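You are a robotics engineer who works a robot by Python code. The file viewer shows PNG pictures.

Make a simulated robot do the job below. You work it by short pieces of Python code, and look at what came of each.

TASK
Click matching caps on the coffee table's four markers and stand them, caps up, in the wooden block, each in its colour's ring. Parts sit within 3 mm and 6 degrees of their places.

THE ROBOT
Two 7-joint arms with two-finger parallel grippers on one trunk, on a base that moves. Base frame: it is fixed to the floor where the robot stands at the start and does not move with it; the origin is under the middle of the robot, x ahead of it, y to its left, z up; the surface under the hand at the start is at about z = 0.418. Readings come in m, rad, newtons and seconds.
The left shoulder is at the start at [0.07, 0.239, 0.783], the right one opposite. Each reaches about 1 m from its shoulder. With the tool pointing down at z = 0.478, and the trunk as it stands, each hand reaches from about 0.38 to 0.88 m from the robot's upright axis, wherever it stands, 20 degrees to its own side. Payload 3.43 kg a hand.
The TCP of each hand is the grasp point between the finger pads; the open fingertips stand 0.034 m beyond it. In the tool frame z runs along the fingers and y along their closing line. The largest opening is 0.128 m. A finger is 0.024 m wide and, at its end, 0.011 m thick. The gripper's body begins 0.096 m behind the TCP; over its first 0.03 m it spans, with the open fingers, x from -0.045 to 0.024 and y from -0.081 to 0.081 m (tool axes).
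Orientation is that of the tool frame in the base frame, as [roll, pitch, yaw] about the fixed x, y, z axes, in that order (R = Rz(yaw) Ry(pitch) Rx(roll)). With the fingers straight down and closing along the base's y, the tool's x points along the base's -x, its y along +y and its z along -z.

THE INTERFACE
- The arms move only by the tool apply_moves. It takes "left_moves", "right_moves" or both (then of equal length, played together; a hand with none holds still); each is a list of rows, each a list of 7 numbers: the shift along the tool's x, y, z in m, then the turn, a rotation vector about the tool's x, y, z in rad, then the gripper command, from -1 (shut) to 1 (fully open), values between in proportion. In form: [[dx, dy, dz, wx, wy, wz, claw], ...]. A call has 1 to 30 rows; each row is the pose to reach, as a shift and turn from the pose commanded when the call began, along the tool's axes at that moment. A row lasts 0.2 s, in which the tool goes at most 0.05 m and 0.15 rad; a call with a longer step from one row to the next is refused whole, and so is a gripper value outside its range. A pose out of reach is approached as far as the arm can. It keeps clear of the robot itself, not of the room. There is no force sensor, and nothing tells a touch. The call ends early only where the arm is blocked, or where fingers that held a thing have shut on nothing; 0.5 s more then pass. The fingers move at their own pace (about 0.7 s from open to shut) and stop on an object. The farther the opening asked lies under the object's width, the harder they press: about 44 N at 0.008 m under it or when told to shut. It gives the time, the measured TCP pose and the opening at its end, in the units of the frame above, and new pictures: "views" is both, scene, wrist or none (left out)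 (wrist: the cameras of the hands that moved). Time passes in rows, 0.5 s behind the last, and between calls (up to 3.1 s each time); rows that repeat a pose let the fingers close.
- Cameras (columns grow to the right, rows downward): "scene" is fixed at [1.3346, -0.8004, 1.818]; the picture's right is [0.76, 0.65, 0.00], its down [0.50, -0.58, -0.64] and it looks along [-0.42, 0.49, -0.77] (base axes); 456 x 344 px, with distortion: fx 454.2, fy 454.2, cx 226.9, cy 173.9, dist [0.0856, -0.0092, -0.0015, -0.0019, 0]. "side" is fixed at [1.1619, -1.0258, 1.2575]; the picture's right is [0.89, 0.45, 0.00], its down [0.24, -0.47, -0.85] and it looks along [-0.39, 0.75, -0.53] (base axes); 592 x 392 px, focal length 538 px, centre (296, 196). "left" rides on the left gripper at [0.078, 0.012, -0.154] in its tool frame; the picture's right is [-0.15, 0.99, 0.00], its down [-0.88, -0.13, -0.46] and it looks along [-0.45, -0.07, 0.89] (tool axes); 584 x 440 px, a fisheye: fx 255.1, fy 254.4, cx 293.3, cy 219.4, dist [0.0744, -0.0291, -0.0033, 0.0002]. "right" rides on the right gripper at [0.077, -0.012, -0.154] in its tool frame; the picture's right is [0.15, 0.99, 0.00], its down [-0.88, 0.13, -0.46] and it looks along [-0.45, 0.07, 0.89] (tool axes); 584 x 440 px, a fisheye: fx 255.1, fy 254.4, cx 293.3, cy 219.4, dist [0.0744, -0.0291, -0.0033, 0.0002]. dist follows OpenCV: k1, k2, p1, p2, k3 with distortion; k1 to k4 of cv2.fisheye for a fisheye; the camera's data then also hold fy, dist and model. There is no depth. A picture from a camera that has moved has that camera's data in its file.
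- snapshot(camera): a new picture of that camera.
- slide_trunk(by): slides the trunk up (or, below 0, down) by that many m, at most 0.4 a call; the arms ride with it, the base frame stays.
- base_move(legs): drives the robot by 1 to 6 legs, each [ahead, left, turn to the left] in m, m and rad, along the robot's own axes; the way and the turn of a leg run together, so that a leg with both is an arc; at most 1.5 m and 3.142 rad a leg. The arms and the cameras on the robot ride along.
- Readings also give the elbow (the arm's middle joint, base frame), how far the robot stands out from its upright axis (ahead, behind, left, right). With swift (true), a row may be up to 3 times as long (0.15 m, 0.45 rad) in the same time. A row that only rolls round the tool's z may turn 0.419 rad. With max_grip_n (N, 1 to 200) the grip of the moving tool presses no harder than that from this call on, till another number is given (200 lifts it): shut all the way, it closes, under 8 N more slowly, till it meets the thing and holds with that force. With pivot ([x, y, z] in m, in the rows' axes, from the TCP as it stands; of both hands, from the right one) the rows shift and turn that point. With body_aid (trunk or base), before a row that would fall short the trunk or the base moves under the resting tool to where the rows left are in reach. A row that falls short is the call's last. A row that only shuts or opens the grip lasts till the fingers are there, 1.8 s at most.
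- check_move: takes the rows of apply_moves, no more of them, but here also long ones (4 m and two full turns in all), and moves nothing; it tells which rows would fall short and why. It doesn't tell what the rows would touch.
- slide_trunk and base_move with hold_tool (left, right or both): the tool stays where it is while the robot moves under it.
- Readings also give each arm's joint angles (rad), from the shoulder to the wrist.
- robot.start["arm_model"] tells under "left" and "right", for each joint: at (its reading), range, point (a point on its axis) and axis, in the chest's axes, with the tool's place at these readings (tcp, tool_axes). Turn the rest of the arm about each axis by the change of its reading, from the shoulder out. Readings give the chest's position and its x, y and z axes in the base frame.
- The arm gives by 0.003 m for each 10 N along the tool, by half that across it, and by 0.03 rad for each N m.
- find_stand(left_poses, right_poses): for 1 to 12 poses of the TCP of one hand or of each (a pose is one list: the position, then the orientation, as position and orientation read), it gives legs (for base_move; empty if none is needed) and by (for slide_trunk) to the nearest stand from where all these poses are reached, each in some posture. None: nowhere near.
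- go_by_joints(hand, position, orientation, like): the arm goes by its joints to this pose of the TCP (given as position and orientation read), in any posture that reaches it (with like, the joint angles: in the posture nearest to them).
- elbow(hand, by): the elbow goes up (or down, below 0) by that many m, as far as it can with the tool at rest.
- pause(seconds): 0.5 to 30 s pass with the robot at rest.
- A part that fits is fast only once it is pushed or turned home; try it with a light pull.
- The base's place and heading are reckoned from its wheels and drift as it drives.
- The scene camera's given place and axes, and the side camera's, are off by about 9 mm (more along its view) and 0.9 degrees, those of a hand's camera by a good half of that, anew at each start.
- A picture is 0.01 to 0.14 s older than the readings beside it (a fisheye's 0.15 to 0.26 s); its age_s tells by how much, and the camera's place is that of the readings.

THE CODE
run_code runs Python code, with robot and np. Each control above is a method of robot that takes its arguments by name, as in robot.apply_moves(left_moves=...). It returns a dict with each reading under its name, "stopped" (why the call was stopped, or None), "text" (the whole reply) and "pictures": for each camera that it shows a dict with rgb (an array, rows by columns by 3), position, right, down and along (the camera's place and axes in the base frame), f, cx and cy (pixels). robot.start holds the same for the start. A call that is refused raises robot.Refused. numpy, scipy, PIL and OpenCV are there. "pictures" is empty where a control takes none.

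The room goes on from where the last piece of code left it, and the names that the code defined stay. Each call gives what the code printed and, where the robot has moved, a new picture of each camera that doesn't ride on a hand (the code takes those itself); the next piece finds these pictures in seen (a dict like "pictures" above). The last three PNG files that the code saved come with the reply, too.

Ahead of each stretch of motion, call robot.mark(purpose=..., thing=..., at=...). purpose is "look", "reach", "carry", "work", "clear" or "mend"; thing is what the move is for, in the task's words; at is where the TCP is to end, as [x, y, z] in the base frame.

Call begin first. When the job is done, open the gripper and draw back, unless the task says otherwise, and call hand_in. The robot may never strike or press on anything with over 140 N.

Request:
begin()

```text
The code runs in /workdir/runs/start0.
time: 0.0
left_position: [0.6448, 0.332, 0.7456]
left_orientation: [-3.14, -0.003, -3.141]
left_grip_width: 0.1282
left_joint angles: [1.709, 0.764, -1.229, 1.475, 1.632, -2.012, 0.74]
left_elbow: [0.3953, 0.5133, 0.8407]
right_position: [0.5666, -0.1991, 0.7336]
right_orientation: [-3.14, 0.0, -3.141]
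right_grip_width: 0.128
right_joint angles: [1.644, 0.641, -1.145, 1.805, 1.747, -2.011, 1.216]
right_elbow: [0.43, -0.4711, 0.8234]
trunk travel left (down, up): [-0.263, 0.677]
robot x, y, heading: [-0.0008, -0.0012, -0.002]
stands out: [0.704, 0.299, 0.597, 0.553]
chest position: [0.0035, 0.0002, 0.7824]
chest axes: [[1.0, 0.0, -0.0044], [0.0, 1.0, -0.0004], [0.0044, 0.0004, 1.0]]
at 0 s; pictures: scene, side
```

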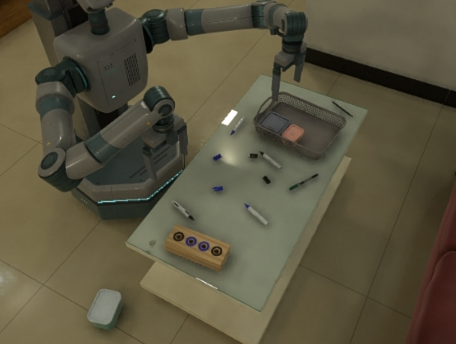

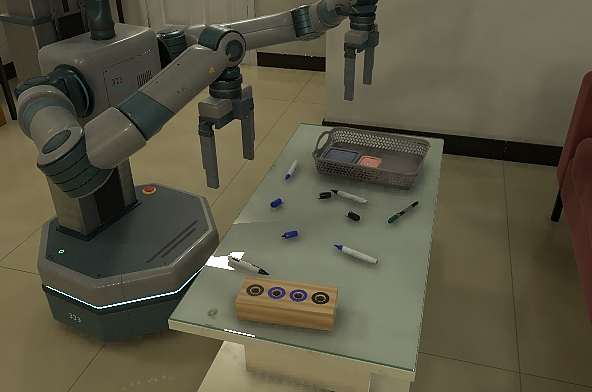

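```python
from PIL import Image
import cv2, json
print(robot.start.keys())
print(robot.start['arm_model'])
P={}
for c in ['scene','side','left','right']:
    r=robot.snapshot(camera=c)
    P[c]=r['pictures'][c]
    print(c,{k:v for k,v in P[c].items() if k!='rgb'})
def save(p,name,box=None,s=2):
    im=Image.fromarray(p['rgb'] if isinstance(p,dict) else p)
    if box: im=im.crop(box)
    im=im.resize((int(im.width*s),int(im.height*s)),Image.BICUBIC)
    im.save(name)
save(P['side'],'side.png',(160,110,460,370),4)
save(P['left'],'left.png')
save(P['right'],'right.png')
```

```text
dict_keys(['stopped', 'text', 'time', 'left_position', 'left_orientation', 'left_grip_width', 'left_joint angles', 'left_elbow', 'right_position', 'right_orientation', 'right_grip_width', 'right_joint angles', 'right_elbow', 'trunk travel left (down, up)', 'robot x, y, heading', 'stands out', 'chest position', 'chest axes', 'pictures', 'arm_model'])
{'left': {'at': [1.70868, 0.7648, -1.22906, 1.47445, 1.63241, -2.01184, 0.74037], 'range': [[-1.15192, 2.96706], [-0.40143, 2.56563], [-2.56563, 2.56563], [0.03491, 2.51327], [-2.86234, 2.86234], [-2.00713, 2.00713], [-3.00197, 3.00197]], 'point': [[0.0665, 0.163, 0.0007], [0.0665, 0.2392, 0.0007], [0.1583, 0.3281, 0.0139], [0.392, 0.5136, 0.0585], [0.4849, 0.4725, 0.107], [0.6369, 0.3328, 0.2059], [0.6374, 0.3328, 0.1509]], 'axis': [[0.0, -1.0, -0.0004], [-0.1418, -0.0004, 0.9899], [-0.7142, -0.6923, -0.1026], [0.3633, -0.2414, -0.8999], [-0.6642, 0.6102, -0.4319], [-0.6745, -0.7382, -0.0057], [-0.0079, -0.0005, 1.0]], 'slides': [False, False, False, False, False, False, False], 'tcp': [0.6388, 0.3329, -0.0301], 'tool_axes': [[-1.0, 0.0, -0.0079], [0.0, 1.0, 0.0005], [0.0079, 0.0005, -1.0]]}, 'right': {'at': [1.64462, 0.64036, -1.14406, 1.80519, 1.74742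, -2.01097, 1.21597], 'range': [[-1.15192, 2.96706], [-0.40143, 2.56563], [-2.56563, 2.56563], [0.03491, 2.51327], [-2.86234, 2.86234], [-2.00713, 2.00713], [-3.00197, 3.00197]], 'point': [[0.0665, -0.1636, 0.0006], [0.0665, -0.2397, 0.0006], [0.1693, -0.3165, 0.0086], [0.4256, -0.4719, 0.0422], [0.4883, -0.3939, 0.0938], [0.5593, -0.1996, 0.1918], [0.5598, -0.1997, 0.1368]], 'axis': [[0.0, -1.0, -0.0004], [0.0781, 0.0004, -0.9969], [0.7994, -0.5975, 0.0624], [-0.3176, -0.3322, 0.8881], [0.3102, 0.8487, 0.4284], [0.9379, -0.3468, 0.0079], [0.0083, -0.0003, -1.0]], 'slides': [False, False, False, False, False, False, False], 'tcp': [0.5613, -0.1997, -0.0442], 'tool_axes': [[-1.0, -0.0005, -0.0083], [-0.0005, 1.0, -0.0003], [0.0083, -0.0003, -1.0]]}}
scene {'position': array([ 1.3346, -0.8004,  1.818 ]), 'right': array([0.7587, 0.6514, 0.    ]), 'down': array([ 0.5002, -0.5826, -0.6406]), 'along': array([-0.4173,  0.486 , -0.7679]), 'f': 454.2, 'cx': 226.9, 'cy': 173.9, 'fy': 454.2, 'dist': array([ 0.0856, -0.0092, -0.0015, -0.0019,  0.    ]), 'model': 'radial', 'age_s': 0.025}
side {'position': array([ 1.1619, -1.0258,  1.2575]), 'right': array([0.8905, 0.4549, 0.    ]), 'down': array([ 0.2416, -0.473 , -0.8473]), 'along': array([-0.3855,  0.7545, -0.5311]), 'f': 538.5, 'cx': 296.0, 'cy': 196.0, 'age_s': 0.03}
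left {'position': array([0.5678, 0.3459, 0.8996]), 'right': array([ 1.465e-01,  9.892e-01, -1.000e-04]), 'down': array([ 0.8809, -0.1304,  0.4551]), 'along': array([ 0.4502, -0.0667, -0.8904]), 'f': 255.1, 'cx': 293.3, 'cy': 219.4, 'fy': 254.4, 'dist': array([ 0.0744, -0.0291, -0.0033,  0.0002]), 'model': 'fisheye', 'age_s': 0.213}
right {'position': array([ 0.4914, -0.2102,  0.8885]), 'right': array([-0.147 ,  0.9891, -0.0013]), 'down': array([0.8802, 0.1315, 0.456 ]), 'along': array([ 0.4512,  0.0659, -0.89  ]), 'f': 255.1, 'cx': 293.3, 'cy': 219.4, 'fy': 254.4, 'dist': array([ 0.0744, -0.0291, -0.0033,  0.0002]), 'model': 'fisheye', 'age_s': 0.183}
at 0 s; pictures: side.png, left.png, right.png
```

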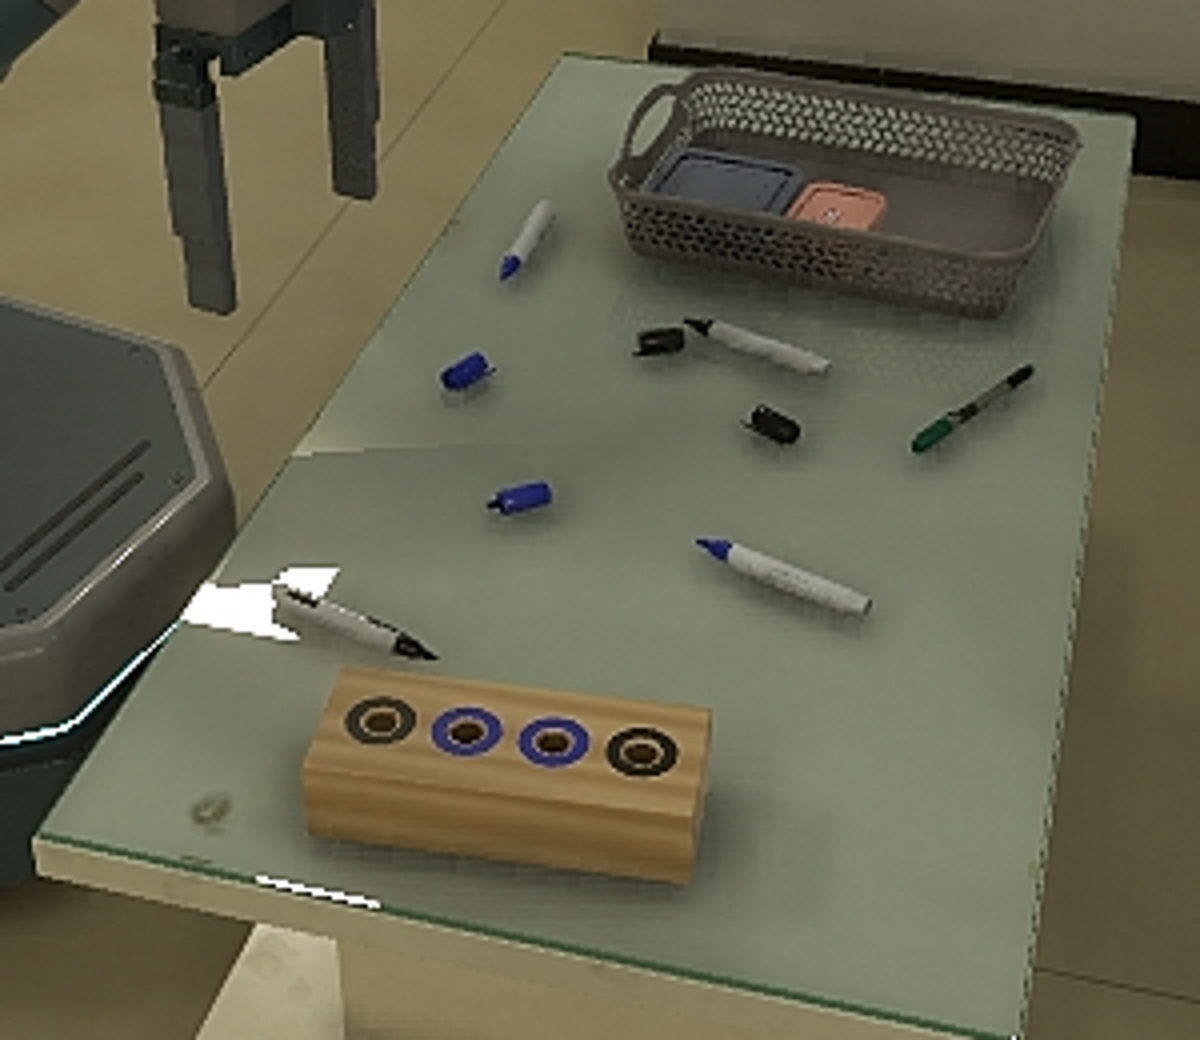

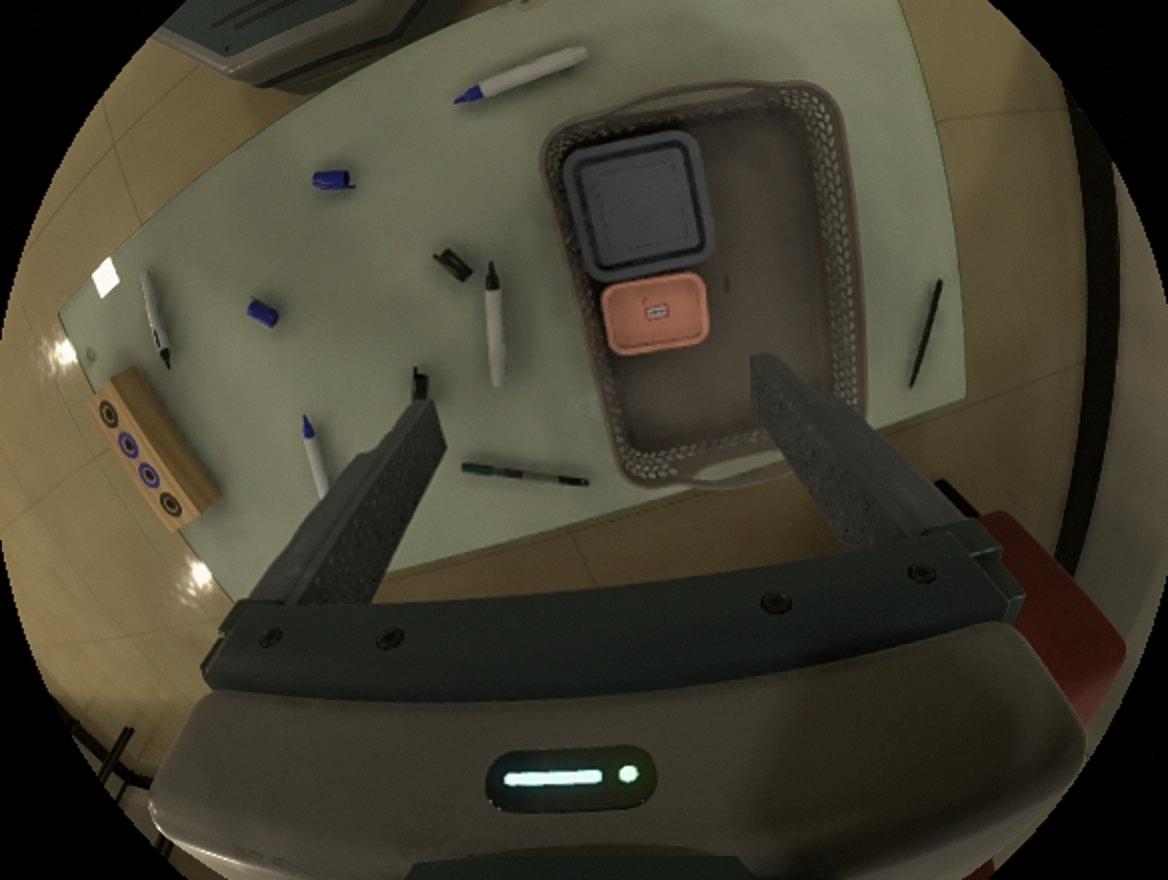

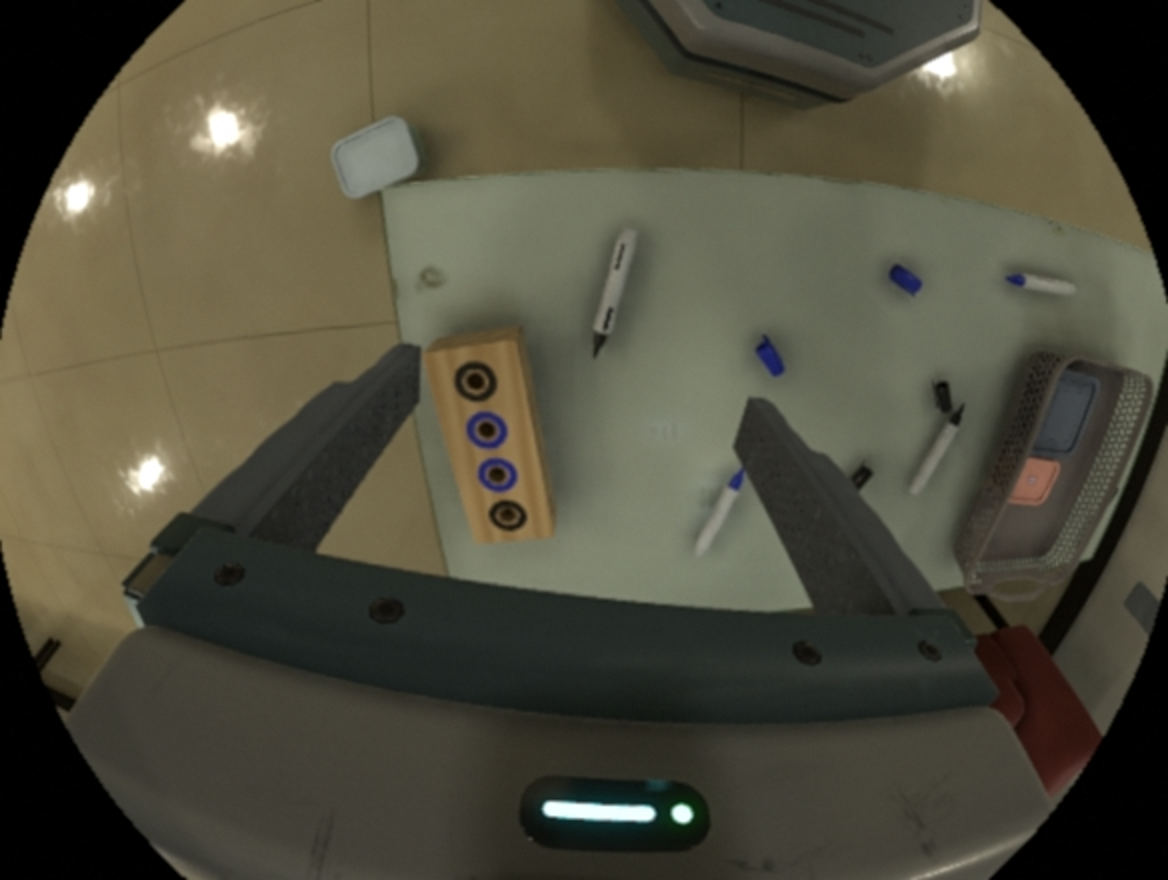

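```python
from scipy.spatial.transform import Rotation as Rot, Slerp
from scipy.optimize import least_squares
from PIL import ImageDraw
def Rc(p): return np.stack([p['right'],p['down'],p['along']],1)
def Kmat(p): return np.array([[p['f'],0,p['cx']],[0,p.get('fy',p['f']),p['cy']],[0,0,1.]])
def proj(p,X):
    X=np.atleast_2d(np.array(X,float)); c=(X-p['position'])@Rc(p)
    m=p.get('model')
    if m=='fisheye':
        r=np.hypot(c[:,0],c[:,1]); th=np.arctan2(r,c[:,2]); k=p['dist']
        td=th*(1+k[0]*th**2+k[1]*th**4+k[2]*th**6+k[3]*th**8)
        x=c[:,0]/np.maximum(r,1e-12)*td; y=c[:,1]/np.maximum(r,1e-12)*td
    else:
        x=c[:,0]/c[:,2]; y=c[:,1]/c[:,2]
        if m=='radial':
            k1,k2,p1,p2,k3=p['dist']; r2=x*x+y*y; f=1+k1*r2+k2*r2**2+k3*r2**3
            x,y=x*f+2*p1*x*y+p2*(r2+2*x*x), y*f+p1*(r2+2*y*y)+2*p2*x*y
    return np.stack([p['f']*x+p['cx'],p.get('fy',p['f'])*y+p['cy']],1)
def ray(p,uv):
    uv=np.array(uv,float).reshape(-1,1,2); m=p.get('model')
    if m=='fisheye': n=cv2.fisheye.undistortPoints(uv,Kmat(p),np.array(p['dist']))
    elif m=='radial': n=cv2.undistortPoints(uv,Kmat(p),np.array(p['dist']))
    else: n=cv2.undistortPoints(uv,Kmat(p),None)
    n=n.reshape(-1,2); d=np.c_[n,np.ones(len(n))]@Rc(p).T
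    return d/np.linalg.norm(d,axis=1,keepdims=True)
def onz(p,uv,z):
    d=ray(p,uv); t=(z-p['position'][2])/d[:,2]
    return p['position']+d*t[:,None]
def avgsnap(c,n=4):
    ps=[robot.snapshot(camera=c)['pictures'][c] for i in range(n)]
    p=dict(ps[-1]); p['rgb']=np.mean([q['rgb'].astype(float) for q in ps],0).round().astype(np.uint8)
    return p
def tile(p,cen,half=24,s=8,gam=0.7,marks=None):
    u,v=int(round(cen[0])),int(round(cen[1]))
    im=Image.fromarray((255*(p['rgb']/255.)**gam).astype(np.uint8)).crop((u-half,v-half,u+half,v+half)).resize((2*half*s,2*half*s),Image.BICUBIC)
    d=ImageDraw.Draw(im)
    st=10 if half<=50 else 20
    for a in range((u-half)//st*st+st,u+half,st):
        x=(a-(u-half)+.5)*s; d.line([x,0,x,6],fill='yellow'); d.text((x-8,7),str(a),fill='yellow')
    for a in range((v-half)//st*st+st,v+half,st):
        y=(a-(v-half)+.5)*s; d.line([0,y,6,y],fill='yellow'); d.text((8,y-5),str(a),fill='yellow')
    if marks is not None:
        for m in np.atleast_2d(marks):
            x=(m[0]-(u-half)+.5)*s; y=(m[1]-(v-half)+.5)*s
            d.ellipse([x-1,y-1,x+1,y+1],fill='red')
    return im
def sheet(ims,name,cols=3):
    w=max(i.width for i in ims); h=max(i.height for i in ims); rows=(len(ims)+cols-1)//cols
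    S=Image.new('RGB',(w*cols,h*rows))
    for k,i in enumerate(ims): S.paste(i,(k%cols*w,k//cols*h))
    S.save(name)
P0={c:avgsnap(c,6) for c in ['scene','side','left','right']}
sheet([tile(P0['left'],c,20,8) for c in [(166,90),(131,156),(226,132),(210,192)]]+[tile(P0['right'],c,20,8) for c in [(452,140),(385,178),(471,198),(431,238)]]+[tile(P0['side'],c,20,8) for c in [(277,203),(290,234),(325,195),(353,216)]],'caps.png',4)
save(P0['scene'],'scene.png',(110,60,380,330),4)
```

```text
at 0 s; pictures: caps.png, scene.png
```

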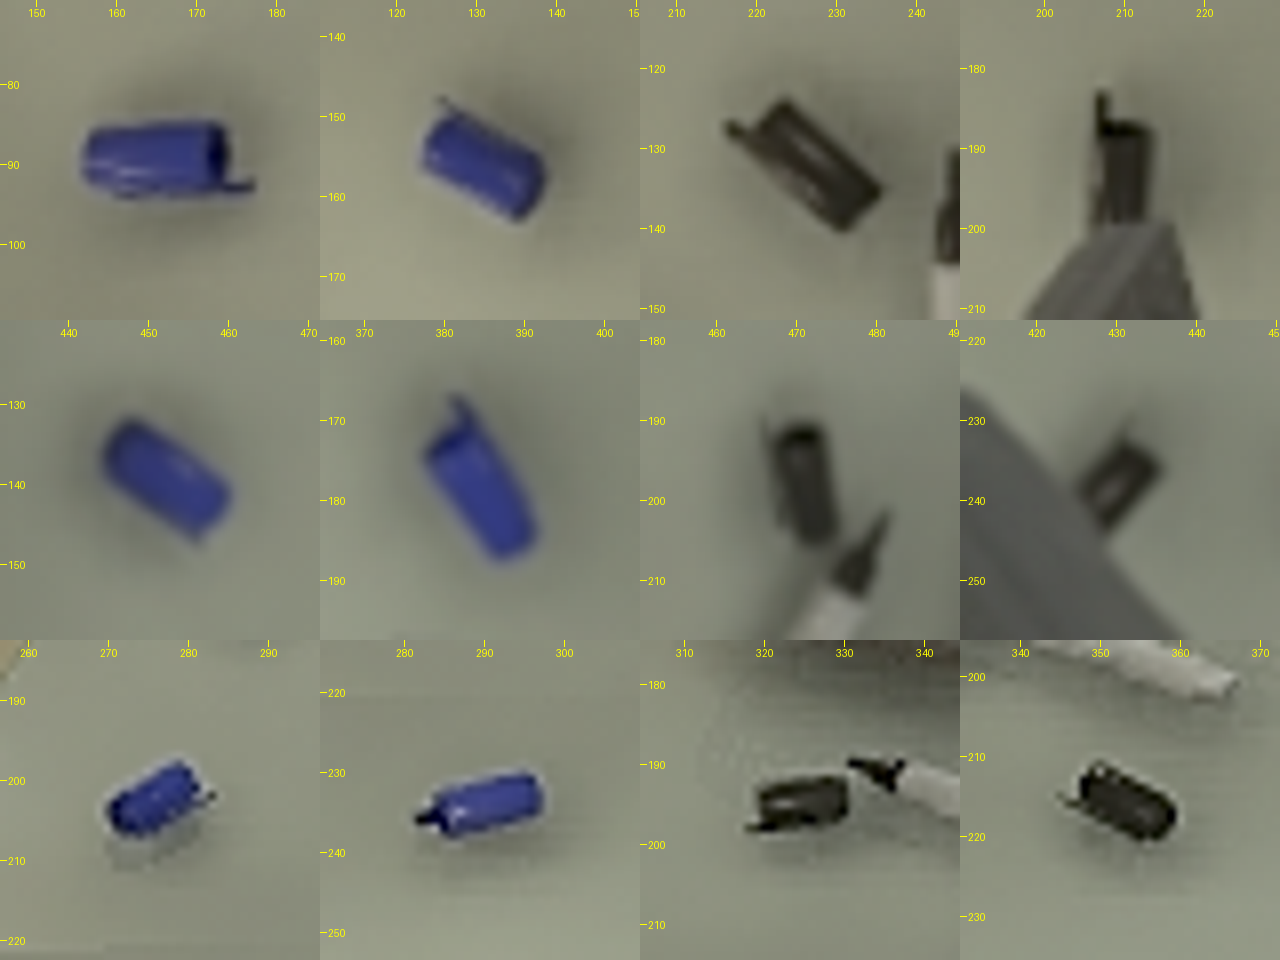

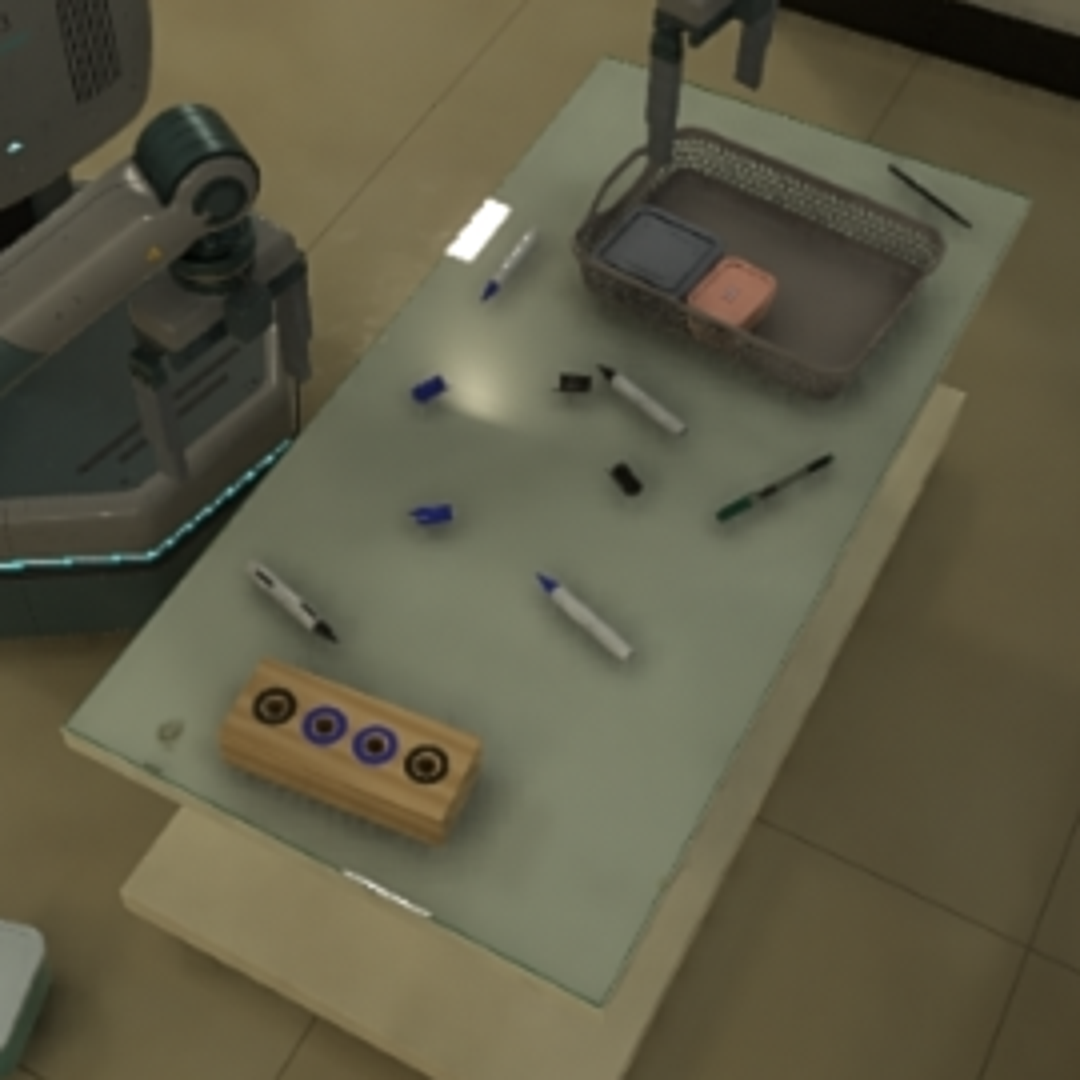

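```python
T=[]
for c,cs in [('left',[(78,160),(157,230),(247,162),(260,37)]),('right',[(307,146),(360,255),(468,224),(520,142)]),('side',[(249,266),(356,254),(349,197),(292,170)])]:
    T+=[tile(P0[c],x,40,5) for x in cs]
sheet(T,'mk.png',4)
sheet([tile(P0['left'],(76,222),50,6),tile(P0['right'],(245,218),60,5),tile(P0['side'],(287,300),60,5),tile(P0['scene'],(197,248),50,6)],'blk.png',2)
```

```text
at 0 s; pictures: mk.png, blk.png
```

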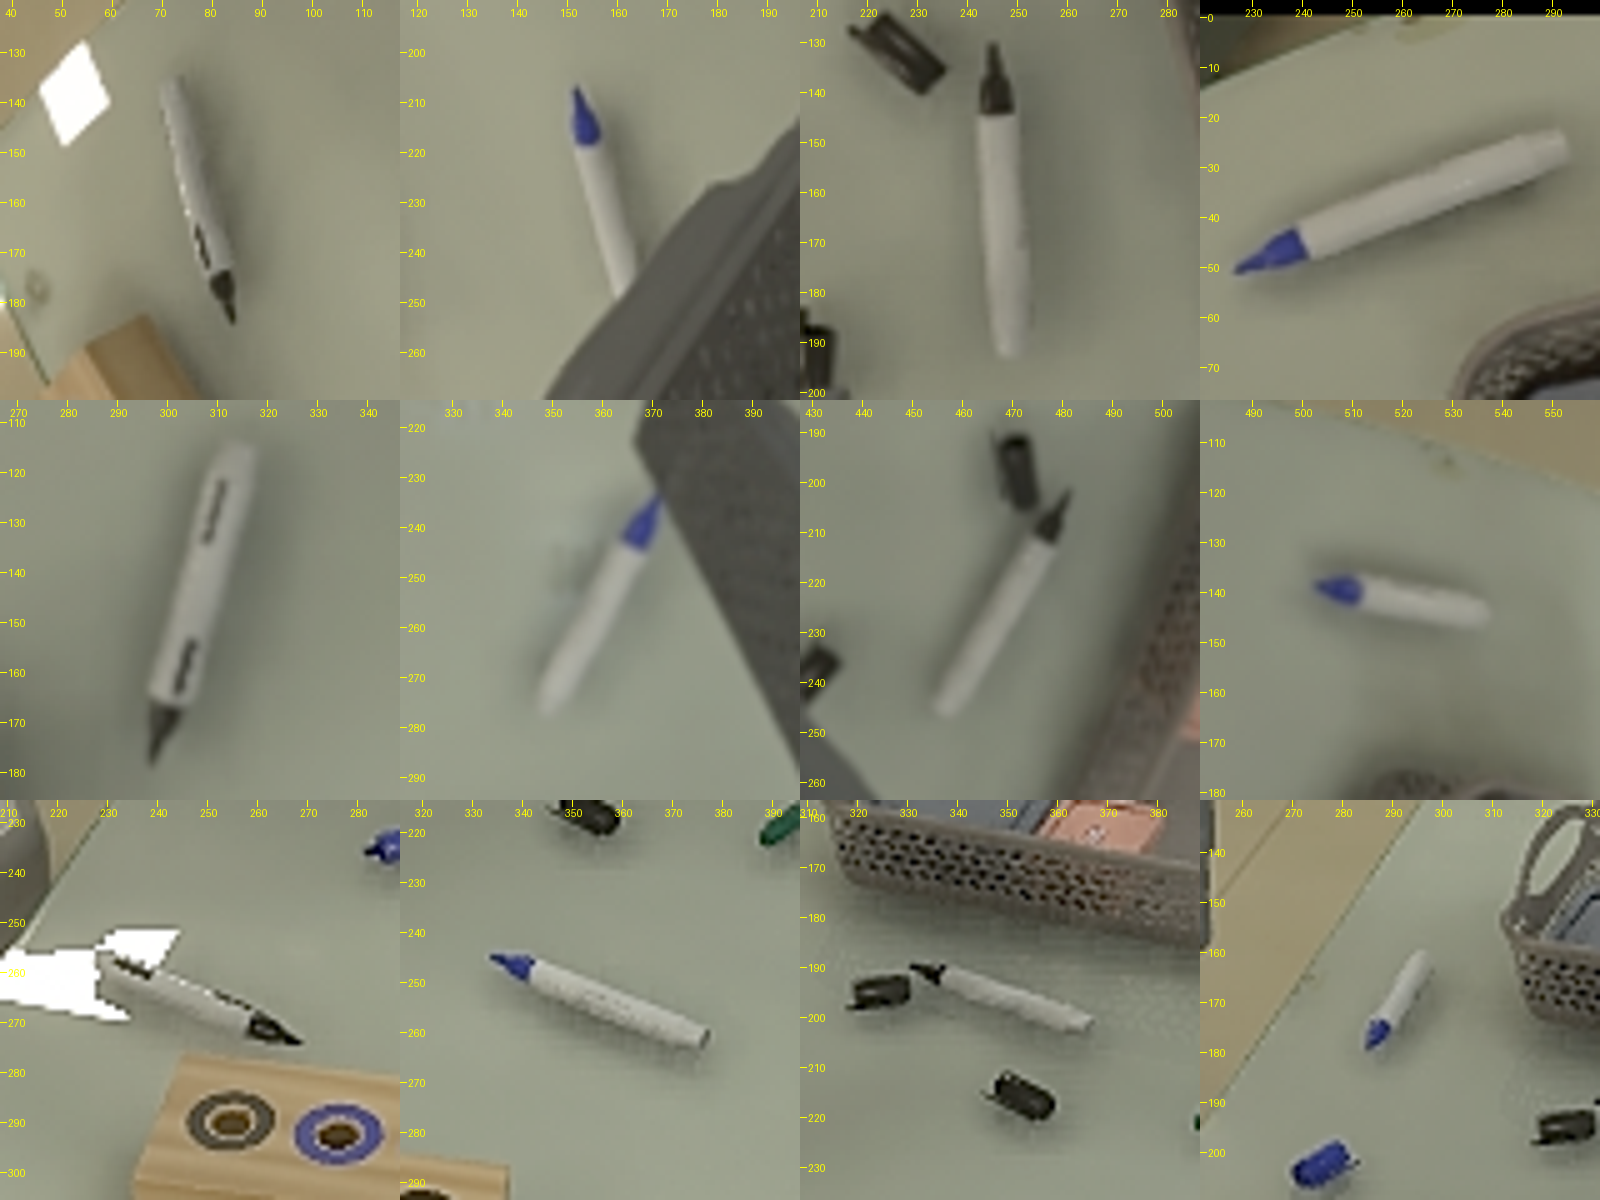

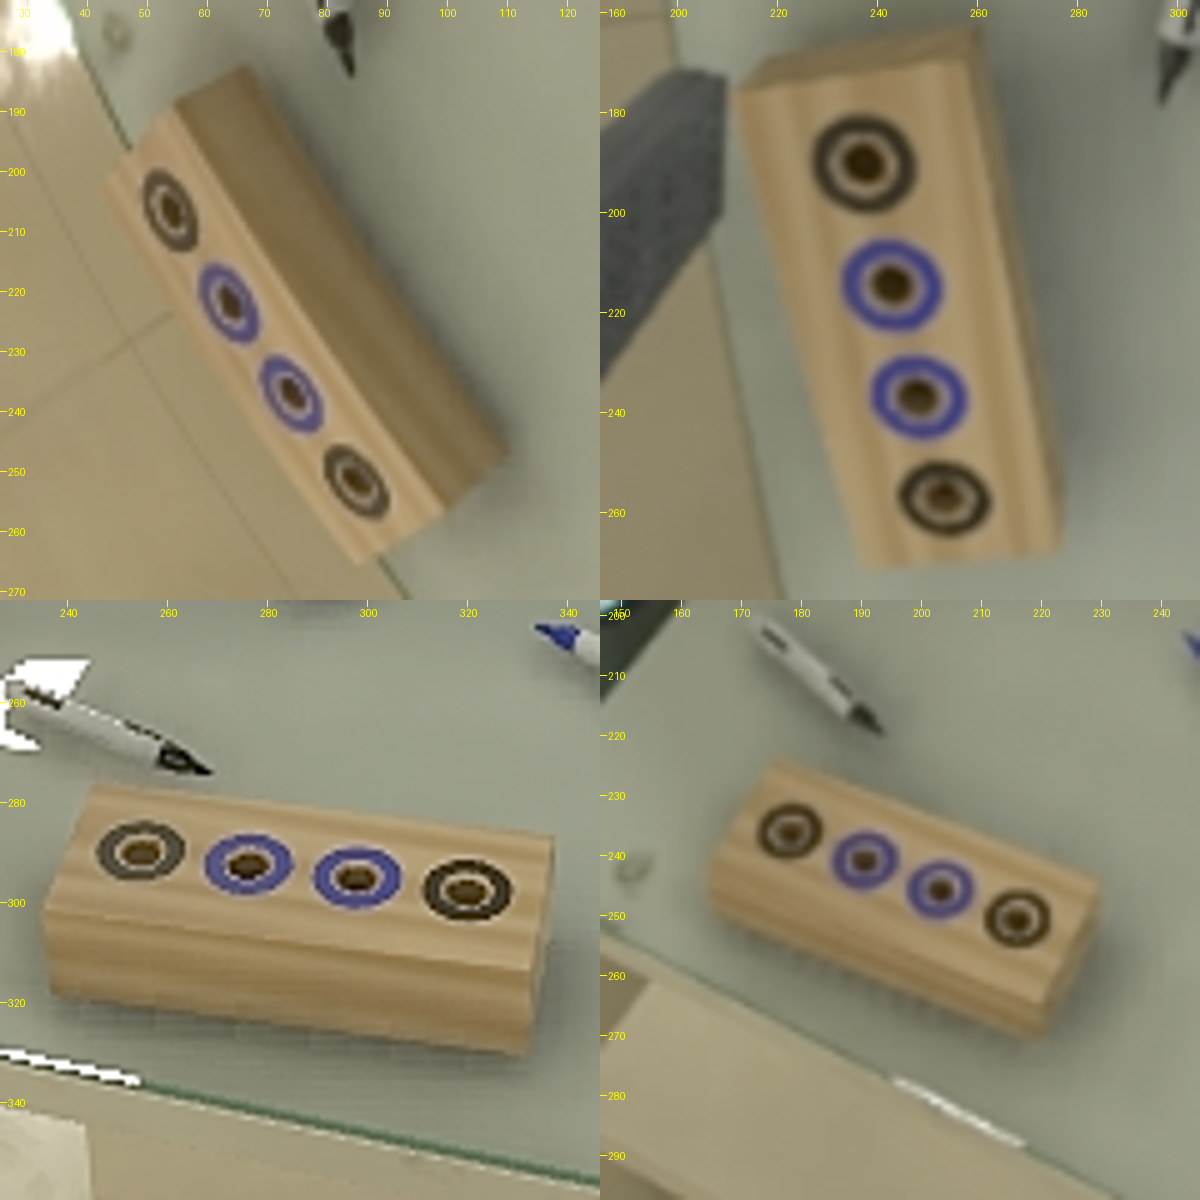

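```python
def pose(r,h):
    return np.array(r[h+'_position'],float), Rot.from_euler('xyz',r[h+'_orientation']).as_matrix()
r0=robot.snapshot(camera='left')
print({k:v for k,v in r0.items() if k not in('pictures',)})
def sh(cen,half,s,xy):
    W=2*half*s
    return (cen[0]-half+(xy[0]%W)/s-.5, cen[1]-half+(xy[1]%W)/s-.5)
OBS=[] # (picname, pointname, uv, sigma)
PIC={'L0':(P0['left'],'left'),'R0':(P0['right'],'right'),'S0':(P0['side'],'side'),'C0':(P0['scene'],'scene')}
def add(pic,cen,half,s,d,sig=0.5):
    for n,xy in d.items(): OBS.append((pic,n,np.array(sh(cen,half,s,xy)),sig))
add('L0',(78,160),40,5,{'m1t':(234,324),'m1e':(171,78)},.7)
add('L0',(157,230),40,5,{'m2t':(576,86)},.7)
add('L0',(247,162),40,5,{'m3t':(993,43),'m3e':(1010,355)},.7)
add('L0',(260,37),40,5,{'m4t':(1233,271),'m4e':(1567,146)},.7)
add('R0',(307,146),40,5,{'m1t':(151,767),'m1e':(240,444)},.7)
add('R0',(360,255),40,5,{'m2e':(546,712)},.7)
add('R0',(468,224),40,5,{'m3t':(1071,490),'m3e':(944,714)},.7)
add('R0',(520,142),40,5,{'m4t':(1313,586),'m4e':(1484,616)},.7)
add('S0',(249,266),40,5,{'m1t':(302,1043)},.7)
add('S0',(356,254),40,5,{'m2t':(490,957),'m2e':(705,1039)},.7)
add('S0',(349,197),40,5,{'m3t':(910,968),'m3e':(1090,1024)},.7)
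add('S0',(292,170),40,5,{'m4t':(1367,1049),'m4e':(1421,957)},.7)
add('L0',(76,222),50,6,{'h1':(170,210),'h2':(230,303),'h3':(292,393),'h4':(356,482)},.3)
add('R0',(245,218),60,5,{'h1':(864,163),'h2':(892,285),'h3':(918,397),'h4':(944,497)},.3)
add('S0',(287,300),60,5,{'h1':(141,851),'h2':(248,865),'h3':(357,878),'h4':(467,891)},.3)
add('C0',(197,248),50,6,{'h1':(790,831),'h2':(865,860),'h3':(940,889),'h4':(1017,918)},.3)
add('L0',(76,222),50,6,{'bt1':(173,104),'bt2':(105,180),'bt3':(358,565),'bt4':(446,511),'bb1':(248,65),'bb4':(510,453)},.8)
add('R0',(245,218),60,5,{'bt1':(966,58),'bt2':(732,92),'bt3':(866,572),'bb1':(980,24)},.8)
add('S0',(287,300),60,5,{'bt1':(93,784),'bt2':(43,908),'bt3':(532,970),'bt4':(554,836),'bb2':(51,993),'bb3':(527,1056)},.8)
add('C0',(197,248),50,6,{'bt1':(771,757),'bt2':(706,865),'bt3':(1042,1003),'bt4':(1102,882),'m1t':(886,736)},.8)
for n,c,xy in [('c2',(166,90),(153,157)),('c1',(131,156),(484,167)),('c3',(226,132),(817,164))]: add('L0',c,20,8,{n:xy},.7)
for n,c,xy in [('c2',(452,140),(166,479)),('c1',(385,178),(481,494)),('c3',(471,198),(805,485))]: add('R0',c,20,8,{n:xy},.7)
for n,c,xy in [('c2',(277,203),(152,800)),('c1',(290,234),(489,805)),('c3',(325,195),(803,799)),('c4',(353,216),(1128,802))]: add('S0',c,20,8,{n:xy},.7)
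for n,xy in {'c2':(428,389),'c1':(434,515),'c3':(575,382),'c4':(626,479),'m2t':(537,574),'m2e':(629,655),'m3t':(598,365),'m3e':(683,430),'m4t':(482,299)}.items():
    OBS.append(('C0',n,np.array([110+xy[0]/4-.5,60+xy[1]/4-.5]),.7))
def corr(p,c):
    # c: 6-vector in camera's own axes
    R=Rc(p); U,_,Vt=np.linalg.svd(R); R=U@Vt
    R2=R@Rot.from_rotvec(c[3:]).as_matrix(); q=dict(p)
    q['position']=p['position']+R@c[:3]; q['right'],q['down'],q['along']=R2.T
    return q
CAMS=['left','right','side','scene']
CAL={c:np.zeros(6) for c in CAMS}
def tri(obs):
    A=np.zeros((3,3));b=np.zeros(3)
    for p,uv in obs:
        d=ray(p,uv)[0]; M=np.eye(3)-np.outer(d,d); A+=M; b+=M@p['position']
    return np.linalg.solve(A,b)
def BA(extra=None):
    names=sorted({o[1] for o in OBS}); X0=[]
    for n in names:
        ob=[(PIC[o[0]][0],o[2]) for o in OBS if o[1]==n]
        X0.append(tri(ob) if len(ob)>1 else onz(ob[0][0],ob[0][1],.42)[0])
    def un(x): return {c:x[6*i:6*i+6] for i,c in enumerate(CAMS)},dict(zip(names,x[24:].reshape(-1,3)))
    def f(x):
        C,X=un(x); pp={k:corr(p,C[c]) for k,(p,c) in PIC.items()}; res=[]
        for k in pp:
            oo=[o for o in OBS if o[0]==k]
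            if oo: res+=list(((proj(pp[k],[X[o[1]] for o in oo])-np.array([o[2] for o in oo]))/np.array([o[3] for o in oo])[:,None]).ravel())
        for c in CAMS:
            s=.55 if c in('left','right') else 1
            res+=list(C[c][:3]/(np.array([.005,.005,.008])*s))+list(C[c][3:]/(.009*s))
        if extra: res+=extra(C,X)
        return np.array(res)
    s=least_squares(f,np.r_[np.zeros(24),np.ravel(X0)],x_scale=.005,loss='soft_l1')
    print('cost',s.cost,len(s.fun)); return un(s.x)
def ex(C,X):
    r=[(X[n][2]-.418)/.002 for n in ['bb1','bb2','bb3','bb4']]
    g=[n for n in X if n[0]=='m']; zm=np.mean([X[n][2] for n in g]); r+=[(X[n][2]-zm)/.0005 for n in g]
    g=[n for n in X if n[0]=='h' or n[:2]=='bt']; zm=np.mean([X[n][2] for n in g]); r+=[(X[n][2]-zm)/.0003 for n in g]
    return r
np.set_printoptions(precision=4,suppress=True,linewidth=150)
CAL,X=BA(ex)
for k in CAL: print(k,CAL[k])
for k in X: print(k,X[k])
for i in '1234':
    d=X['m%st'%i]-X['m%se'%i]; print(i,np.linalg.norm(d),np.degrees(np.arctan2(d[1],d[0])))
```

```text
{'stopped': None, 'text': 'taken', 'taken': ''}
cost 14.11017615295603 198
left [-0.0011  0.0007 -0.0025  0.0018 -0.0039 -0.0025]
right [ 0.0029  0.0004  0.0061  0.0013  0.004  -0.0137]
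side [-0.0058 -0.0005 -0.0037  0.0056 -0.0059  0.009 ]
scene [-0.0003  0.0011 -0.0015 -0.0083 -0.0001  0.0088]
bb1 [ 0.621  -0.2503  0.4179]
bb2 [ 0.6448 -0.3307  0.418 ]
bb3 [ 0.8452 -0.2724  0.418 ]
bb4 [ 0.8224 -0.1904  0.418 ]
bt1 [ 0.62   -0.2498  0.4666]
bt2 [ 0.6432 -0.3292  0.4666]
bt3 [ 0.8457 -0.2706  0.4666]
bt4 [ 0.8213 -0.1914  0.4666]
c1 [ 0.61   -0.0106  0.4244]
c2 [0.4994 0.1077 0.4253]
c3 [0.6083 0.2121 0.4235]
c4 [0.7269 0.1424 0.4257]
h1 [ 0.6632 -0.2808  0.4666]
h2 [ 0.7095 -0.2673  0.4666]
h3 [ 0.7557 -0.2538  0.4666]
h4 [ 0.8015 -0.24    0.4666]
m1e [ 0.517  -0.1676  0.4249]
m1t [ 0.6398 -0.1786  0.4249]
m2e [ 0.8528 -0.0188  0.425 ]
m2t [ 0.7303 -0.0023  0.4248]
m3e [0.7331 0.2281 0.4251]
m3t [0.6108 0.2458 0.4248]
m4e [0.4368 0.3612 0.4249]
m4t [0.4602 0.2391 0.4249]
1 0.1232870814276009 -5.107425839072337
2 0.12359799609784587 172.34220029144953
3 0.1236486542892413 171.7311499940395
4 0.12432756725597896 -79.14623525194942
at 0 s; pictures: none, as the robot has not moved
```

```python
AM=robot.start['arm_model']; ST=robot.start
def fk(h,q,r=None,pts=False):
    r=r or ST; m=AM[h]; R=np.eye(3); t=np.zeros(3); PP=[]; AX=[]
    for i in range(7):
        a=np.array(m['axis'][i]); a=a/np.linalg.norm(a); p=np.array(m['point'][i])
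        PP.append(R@p+t); AX.append(R@a)
        Ri=Rot.from_rotvec(a*(q[i]-m['at'][i])).as_matrix()
        t=R@(p-Ri@p)+t; R=R@Ri
    C=np.array(r['chest axes']).T; c=np.array(r['chest position'])
    p=C@(R@np.array(m['tcp'])+t)+c; Rt=C@R@np.array(m['tool_axes']).T
    if pts: return p,Rt,np.array(PP)@C.T+c,np.array(AX)@C.T
    return p,Rt
for h in ['left','right']: print(fk(h,ST[h+'_joint angles']),pose(ST,h))
def az(a): a=np.radians(a); return np.array([np.cos(a),np.sin(a),0.])
Z=np.array([0,0,1.])
def Rpick(updir,tilt,s):
    # updir: azimuth of the part's end that will be up; hand leans to that end; s=+1 camera on that side
    u=az(updir); t=np.radians(tilt); z=-Z*np.cos(t)-u*np.sin(t); x=s*(u*np.cos(t)-Z*np.sin(t))
    return np.stack([x,np.cross(z,x),z],1)
def Rup(psi,tilt,s):
    u=az(psi); t=np.radians(tilt); z=u*np.cos(t)-Z*np.sin(t); x=s*(Z*np.cos(t)+u*np.sin(t))
    return np.stack([x,np.cross(z,x),z],1)
def rel(p0,R0,p,R,g): return list(R0.T@(p-p0))+list(Rot.from_matrix(R0.T@R).as_rotvec())+[g]
p0,R0=pose(ST,'right')
m1=(X['m1t']+X['m1e'])/2
for s in (1,-1):
    Rg=Rpick(-5,20,s); Ru=Rup(55,20,s)
    way=[(m1-Rg[:,2]*.12,Rg),(m1-Rg[:,2]*.028,Rg),(m1-Rg[:,2]*.028+Z*.08,Rg),(np.array([.66,-.08,.58]),Ru),(X['h4']+Z*.1,Ru),(X['h4']+Z*.03,Ru)]
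    if s==1: way=[((p0+way[0][0])/2,Rpick(-90,10,1))]+way
    print(robot.check_move(right_moves=[rel(p0,R0,p,R,0) for p,R in way]))
```

```text
(array([0.6422, 0.3326, 0.7496]), array([[-1.    ,  0.0015,  0.0041],
       [ 0.0015,  1.    ,  0.0007],
       [-0.0041,  0.0007, -1.    ]])) (array([0.6448, 0.332 , 0.7456]), array([[-1.    , -0.0006, -0.003 ],
       [-0.0006,  1.    , -0.0016],
       [ 0.003 , -0.0016, -1.    ]]))
(array([ 0.5647, -0.1999,  0.7352]), array([[-1.    ,  0.0006,  0.003 ],
       [ 0.0006,  1.    , -0.0015],
       [-0.003 , -0.0015, -1.    ]])) (array([ 0.5666, -0.1991,  0.7336]), array([[-1.    , -0.0006,  0.    ],
       [-0.0006,  1.    , -0.0016],
       [ 0.    , -0.0016, -1.    ]]))
{'stopped': None, 'text': 'every row is in reach', 'every row is in reach': '', 'pictures': {}}
{'stopped': None, 'text': 'every row is in reach', 'every row is in reach': '', 'pictures': {}}
at 0 s; pictures: scene, side
```

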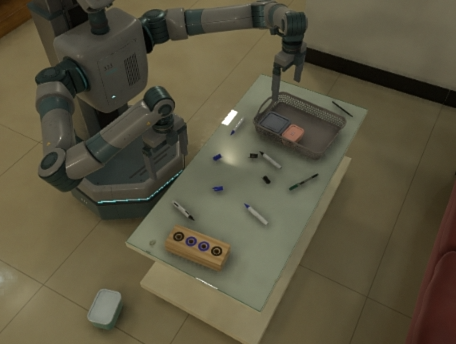

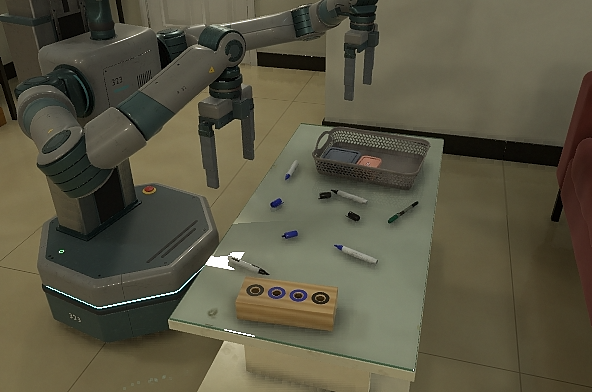

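```python
L0=corr(P0['left'],CAL['left']); R0p=corr(P0['right'],CAL['right']); S0=corr(P0['side'],CAL['side'])
PART={}
for n,p,o,c in [('c1',R0p,(380.5,172.5),(389,186)),('c1',L0,(125,152.5),(137,159.5)),('c2',L0,(172.6,88.5),(156.5,89)),('c3',L0,(221.5,126.5),(233,137.5)),('c4',S0,(348.5,213.3),(357.5,218.3)),('c4',L0,(210.5,187),(209.3,199))]:
    a,b=onz(p,[o,c],.426); d=b-a; PART[n]=(X[n].copy(),np.degrees(np.arctan2(d[1],d[0]))); print(n,(a+b)/2,np.linalg.norm(d),PART[n][1])
for i in '1234':
    d=X['m%st'%i]-X['m%se'%i]; PART['m'+i]=((X['m%st'%i]+X['m%se'%i])/2,np.degrees(np.arctan2(d[1],d[0])))
def ikstep(h,q,p,R,it=6):
    rg=np.array(AM[h]['range']); mid=rg.mean(1); hw=(rg[:,1]-rg[:,0])/2
    for k in range(it):
        pc,Rr,PP,AX=fk(h,q,pts=True); e=np.r_[p-pc,.3*Rot.from_matrix(R@Rr.T).as_rotvec()]
        J=np.r_[np.cross(AX,pc-PP).T,.3*AX.T]; Ji=J.T@np.linalg.inv(J@J.T+1e-4*np.eye(6))
        u=(q-mid)/hw; g=-u**5*.15*(k<it-2)
        q=np.clip(q+Ji@e+(np.eye(7)-Ji@J)@g,rg[:,0],rg[:,1])
    return q,np.linalg.norm(e)
def simpath(h,q,way,pr=True):
    q=np.array(q,float); p0,R0=fk(h,q); tot=0; worst=0
    for nm,p,R in way:
        rv=Rot.from_matrix(R@R0.T).as_rotvec(); n=int(max(np.linalg.norm(p-p0)/.04,np.linalg.norm(rv)/.12))+1; em=0; tr=np.zeros(7); j6=9
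        for k in range(1,n+1):
            q2,e=ikstep(h,q,p0+(p-p0)*k/n,Rot.from_rotvec(rv*k/n).as_matrix()@R0); tr+=abs(q2-q); q=q2; em=max(em,e); j6=min(j6,abs(q[5]))
        p0,R0=p,R; tot+=tr.sum(); worst=max(worst,em)
        if pr: PP=fk(h,q,pts=True)[2]; print('%-6s'%nm,q.round(2),'err %.3f rot %3.0f minj6 %.2f'%(em,np.degrees(np.linalg.norm(rv)),j6),'elb',PP[3].round(2),'wr',PP[5].round(2))
    return q,tot,worst
def pk(n,t,s): R=Rpick(PART[n][1],t,s); return (n,PART[n][0]-R[:,2]*.028,R)
def up(n,c,psi,t,s): R=Rup(psi,t,s); return (n,np.array(c)-R[:,2]*.028,R)
K=[.68,-.05,.58]
for s in (1,-1):
    print('right s',s); t=20; way=[]
    if s==1: way=[('mid',np.array([.58,-.19,.62]),Rpick(-90,10,1))]
    for m,h in [('m1','h4'),('m2','h3'),('m4','h2'),('m3','h1')]:
        way+=[pk(m,t,s),up('K',K,55,t,s),up(h,X[h]+Z*.03,55,t,s)]
    print(simpath('right',ST['right_joint angles'],way)[1:])
for s in (1,-1):
    print('left s',s); t=20; way=[]
    for m in ['c4','c1','c2','c3']:
        way+=[pk(m,t,s),up('K',np.array(K)+Z*.06,-55,t,s)]
    print(simpath('left',ST['left_joint angles'],way)[1:])
```

```text
c1 [ 0.61   -0.0106  0.426 ] 0.03434817117029328 47.662404801300404
c1 [ 0.6086 -0.0092  0.426 ] 0.033175657452071676 49.28352101904737
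c2 [0.4982 0.1079 0.426 ] 0.034798705753494884 -104.6398880125398
c3 [0.6076 0.2123 0.426 ] 0.030034471117648686 34.9933771882442
c4 [0.7261 0.1411 0.426 ] 0.03390579790560143 -20.97798699195279
c4 [0.7217 0.1467 0.426 ] 0.02712816845068326 -21.60003779582564
right s 1
mid    [ 1.71  0.77 -1.58  1.86  1.77 -1.47 -0.48] err 0.000 rot  90 minj6 1.47 elb [ 0.4  -0.51  0.83] wr [ 0.58 -0.23  0.85]
m1     [ 1.44  0.54 -1.65  1.48  1.77 -1.59 -2.12] err 0.000 rot  85 minj6 1.47 elb [ 0.45 -0.43  0.73] wr [ 0.67 -0.18  0.67]
K      [ 1.39  0.86 -1.64  1.98  0.69 -0.27 -2.41] err 0.000 rot 105 minj6 0.27 elb [ 0.37 -0.54  0.72] wr [ 0.54 -0.25  0.67]
h4     [ 1.46  0.85 -1.95  1.29  0.19  0.49 -1.92] err 0.000 rot   0 minj6 0.01 elb [ 0.37 -0.54  0.74] wr [ 0.66 -0.44  0.59]
m2     [ 1.53  0.11 -1.85  1.12 -1.82  1.17 -1.9 ] err 0.000 rot 137 minj6 0.52 elb [ 0.5  -0.25  0.76] wr [0.7  0.   0.67]
K      [ 1.01  0.81 -1.13  1.98 -2.09  0.52  0.19] err 0.000 rot 137 minj6 0.51 elb [ 0.35 -0.53  0.63] wr [ 0.54 -0.25  0.67]
h3     [ 0.85  0.92 -0.96  1.46 -0.98  0.62 -1.11] err 0.000 rot   0 minj6 0.36 elb [ 0.29 -0.56  0.61] wr [ 0.61 -0.46  0.59]
m4     [ 1.06 -0.22 -1.31  1.49 -2.05  1.52  2.95] err 0.000 rot 148 minj6 0.26 elb [ 0.43 -0.12  0.59] wr [0.47 0.21 0.67]
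K      [ 1.25  0.85 -1.46  1.98 -2.26  0.35  0.48] err 0.000 rot 148 minj6 0.35 elb [ 0.36 -0.54  0.69] wr [ 0.54 -0.25  0.67]
h2     [ 1.73  0.97 -2.4   1.61 -2.37 -0.49  0.69] err 0.000 rot   0 minj6 0.08 elb [ 0.33 -0.58  0.8 ] wr [ 0.57 -0.47  0.59]
m3     [ 2.12 -0.4  -2.57  0.98 -2.86 -0.73  0.88] err 0.331 rot 136 minj6 0.23 elb [ 0.42 -0.06  0.96] wr [0.65 0.16 0.85]
K      [ 1.21  0.85 -1.4   1.98 -2.21  0.38  0.41] err 0.295 rot 136 minj6 0.02 elb [ 0.36 -0.54  0.68] wr [ 0.54 -0.25  0.67]
h1     [ 0.77  1.16 -1.04  1.74 -0.79  0.46 -1.23] err 0.000 rot   0 minj6 0.11 elb [ 0.22 -0.62  0.65] wr [ 0.52 -0.48  0.59]
(np.float64(71.53001474802097), np.float64(0.33064136135317423))
right s -1
m1     [ 1.47  0.54 -1.71  1.48  1.8  -1.56  1.01] err 0.000 rot  21 minj6 1.56 elb [ 0.45 -0.43  0.74] wr [ 0.67 -0.18  0.67]
K      [ 1.18  0.85 -1.35  1.98  0.95 -0.4   0.37] err 0.000 rot 105 minj6 0.40 elb [ 0.36 -0.54  0.67] wr [ 0.54 -0.25  0.67]
h4     [ 0.9   0.8  -0.92  1.29  2.12 -0.7  -1.13] err 0.000 rot   0 minj6 0.15 elb [ 0.33 -0.53  0.6 ] wr [ 0.66 -0.44  0.59]
m2     [ 1.4   0.13 -1.57  1.12  1.11 -1.33 -1.96] err 0.000 rot 137 minj6 0.78 elb [ 0.49 -0.26  0.71] wr [0.7  0.   0.67]
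K      [ 0.84  0.73 -0.87  1.98  1.09 -0.68  0.04] err 0.000 rot 137 minj6 0.68 elb [ 0.33 -0.51  0.57] wr [ 0.54 -0.25  0.67]
h3     [ 0.71  0.84 -0.68  1.46  1.94 -0.75 -1.  ] err 0.000 rot   0 minj6 0.55 elb [ 0.29 -0.54  0.57] wr [ 0.61 -0.46  0.59]
m4     [ 0.92 -0.27 -1.14  1.49  0.92 -1.69  2.85] err 0.000 rot 148 minj6 0.55 elb [ 0.4  -0.1   0.55] wr [0.47 0.21 0.67]
K      [ 1.41  0.85 -1.67  1.98  0.65 -0.26  0.78] err 0.000 rot 148 minj6 0.26 elb [ 0.37 -0.54  0.73] wr [ 0.54 -0.25  0.67]
h2     [ 1.59  1.04 -2.16  1.61  0.46  0.41  0.93] err 0.000 rot   0 minj6 0.02 elb [ 0.31 -0.59  0.77] wr [ 0.57 -0.47  0.59]
m3     [ 1.56 -0.39 -1.95  0.91 -1.71  1.23  1.53] err 0.000 rot 136 minj6 0.23 elb [ 0.45 -0.05  0.77] wr [0.58 0.25 0.67]
K      [ 0.65  0.55 -0.54  1.98 -2.05  0.94  2.99] err 0.000 rot 136 minj6 0.81 elb [ 0.32 -0.45  0.5 ] wr [ 0.54 -0.25  0.67]
h1     [ 0.32  0.76 -0.13  1.73 -1.47  1.01  2.29] err 0.000 rot   0 minj6 0.98 elb [ 0.2  -0.53  0.49] wr [ 0.52 -0.48  0.59]
(np.float64(64.5545704516892), np.float64(2.591101475467838e-05))
left s 1
c4     [ 1.49  0.02 -1.89  0.46  1.84 -1.71  3.  ] err 0.056 rot 159 minj6 1.67 elb [0.5  0.22 0.74] wr [0.81 0.11 0.67]
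K      [ 2.    0.46 -2.33  1.99  2.66  0.43  2.41] err 0.111 rot  95 minj6 0.04 elb [0.44 0.41 0.93] wr [0.54 0.15 0.73]
c1     [ 2.04 -0.23 -2.57  1.35  2.86 -0.79  3.  ] err 0.514 rot 129 minj6 0.02 elb [0.45 0.12 0.94] wr [ 0.63 -0.07  0.73]
K      [ 2.    0.47 -2.32  1.99  2.67  0.42  2.39] err 0.507 rot 129 minj6 0.02 elb [0.44 0.41 0.92] wr [0.54 0.15 0.73]
c2     [ 1.98  0.05 -2.41  2.    1.65 -1.03  3.  ] err 0.119 rot 100 minj6 0.00 elb [0.47 0.24 0.93] wr [0.48 0.02 0.67]
K      [ 0.64 -0.01 -0.23  1.99  0.77 -1.45  2.87] err 0.036 rot 100 minj6 1.10 elb [0.35 0.23 0.46] wr [0.54 0.15 0.73]
c3     [ 1.2  -0.4   1.24  1.47 -1.33 -2.    2.89] err 0.220 rot 120 minj6 1.58 elb [0.45 0.1  0.65] wr [0.66 0.36 0.68]
K      [ 0.61 -0.2  -0.06  1.99  0.67 -1.61  2.69] err 0.268 rot 120 minj6 1.61 elb [0.34 0.15 0.46] wr [0.54 0.15 0.73]
(np.float64(46.22287315366549), np.float64(0.5144214553901943))
left s -1
c4     [ 1.46  0.03 -1.74  0.46  1.7  -1.74  0.06] err 0.000 rot  29 minj6 1.70 elb [0.5  0.22 0.73] wr [0.81 0.11 0.67]
K      [ 1.23  0.62 -1.26  1.99  0.81 -0.65  0.57] err 0.000 rot  95 minj6 0.65 elb [0.42 0.46 0.67] wr [0.54 0.15 0.73]
c1     [ 1.29  0.3  -1.4   1.37  1.62 -1.49  1.9 ] err 0.000 rot 129 minj6 0.76 elb [0.47 0.33 0.67] wr [0.67 0.06 0.67]
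K      [ 1.37  0.65 -1.45  1.99  0.72 -0.55  0.76] err 0.000 rot 129 minj6 0.55 elb [0.42 0.47 0.71] wr [0.54 0.15 0.73]
c2     [ 1.62  0.3  -1.94  2.    1.42 -1.58 -0.11] err 0.000 rot 100 minj6 0.56 elb [0.49 0.34 0.79] wr [0.48 0.02 0.67]
K      [ 1.16  0.6  -1.17  1.99  0.84 -0.7   0.5 ] err 0.000 rot 100 minj6 0.70 elb [0.41 0.46 0.65] wr [0.54 0.15 0.73]
c3     [ 1.33  0.66 -1.46  1.43  1.73 -1.58  1.37] err 0.000 rot 120 minj6 0.79 elb [0.42 0.48 0.7 ] wr [0.68 0.26 0.67]
K      [ 1.29  0.64 -1.35  1.99  0.77 -0.6   0.65] err 0.000 rot 120 minj6 0.60 elb [0.42 0.47 0.69] wr [0.54 0.15 0.73]
(np.float64(33.502602806489016), np.float64(7.630174044527867e-06))
at 0 s; pictures: none, as the robot has not moved
```

```python
def fingerpts(p,R,w):
    o=[]
    for sy in (-1,1):
        for sx in (-1,1):
            for t in (0,.011):
                for z in (.034,.024,.014,.004): o.append(p+R@np.array([sx*.012,sy*(w/2+t),z]))
    return np.array(o)
T=[]
for h,pp in (('left',L0),('right',R0p)):
    F=fingerpts(*pose(ST,h),.128); uv=proj(pp,F)
    T+=[tile(pp,uv[:16].mean(0),25,8,.6,uv),tile(pp,uv[16:].mean(0),25,8,.6,uv)]
    uv=proj(S0,F); T.append(tile(S0,uv.mean(0),40,5,.6,uv))
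sheet(T,'f.png',3)
```

```text
at 0 s; pictures: f.png
```

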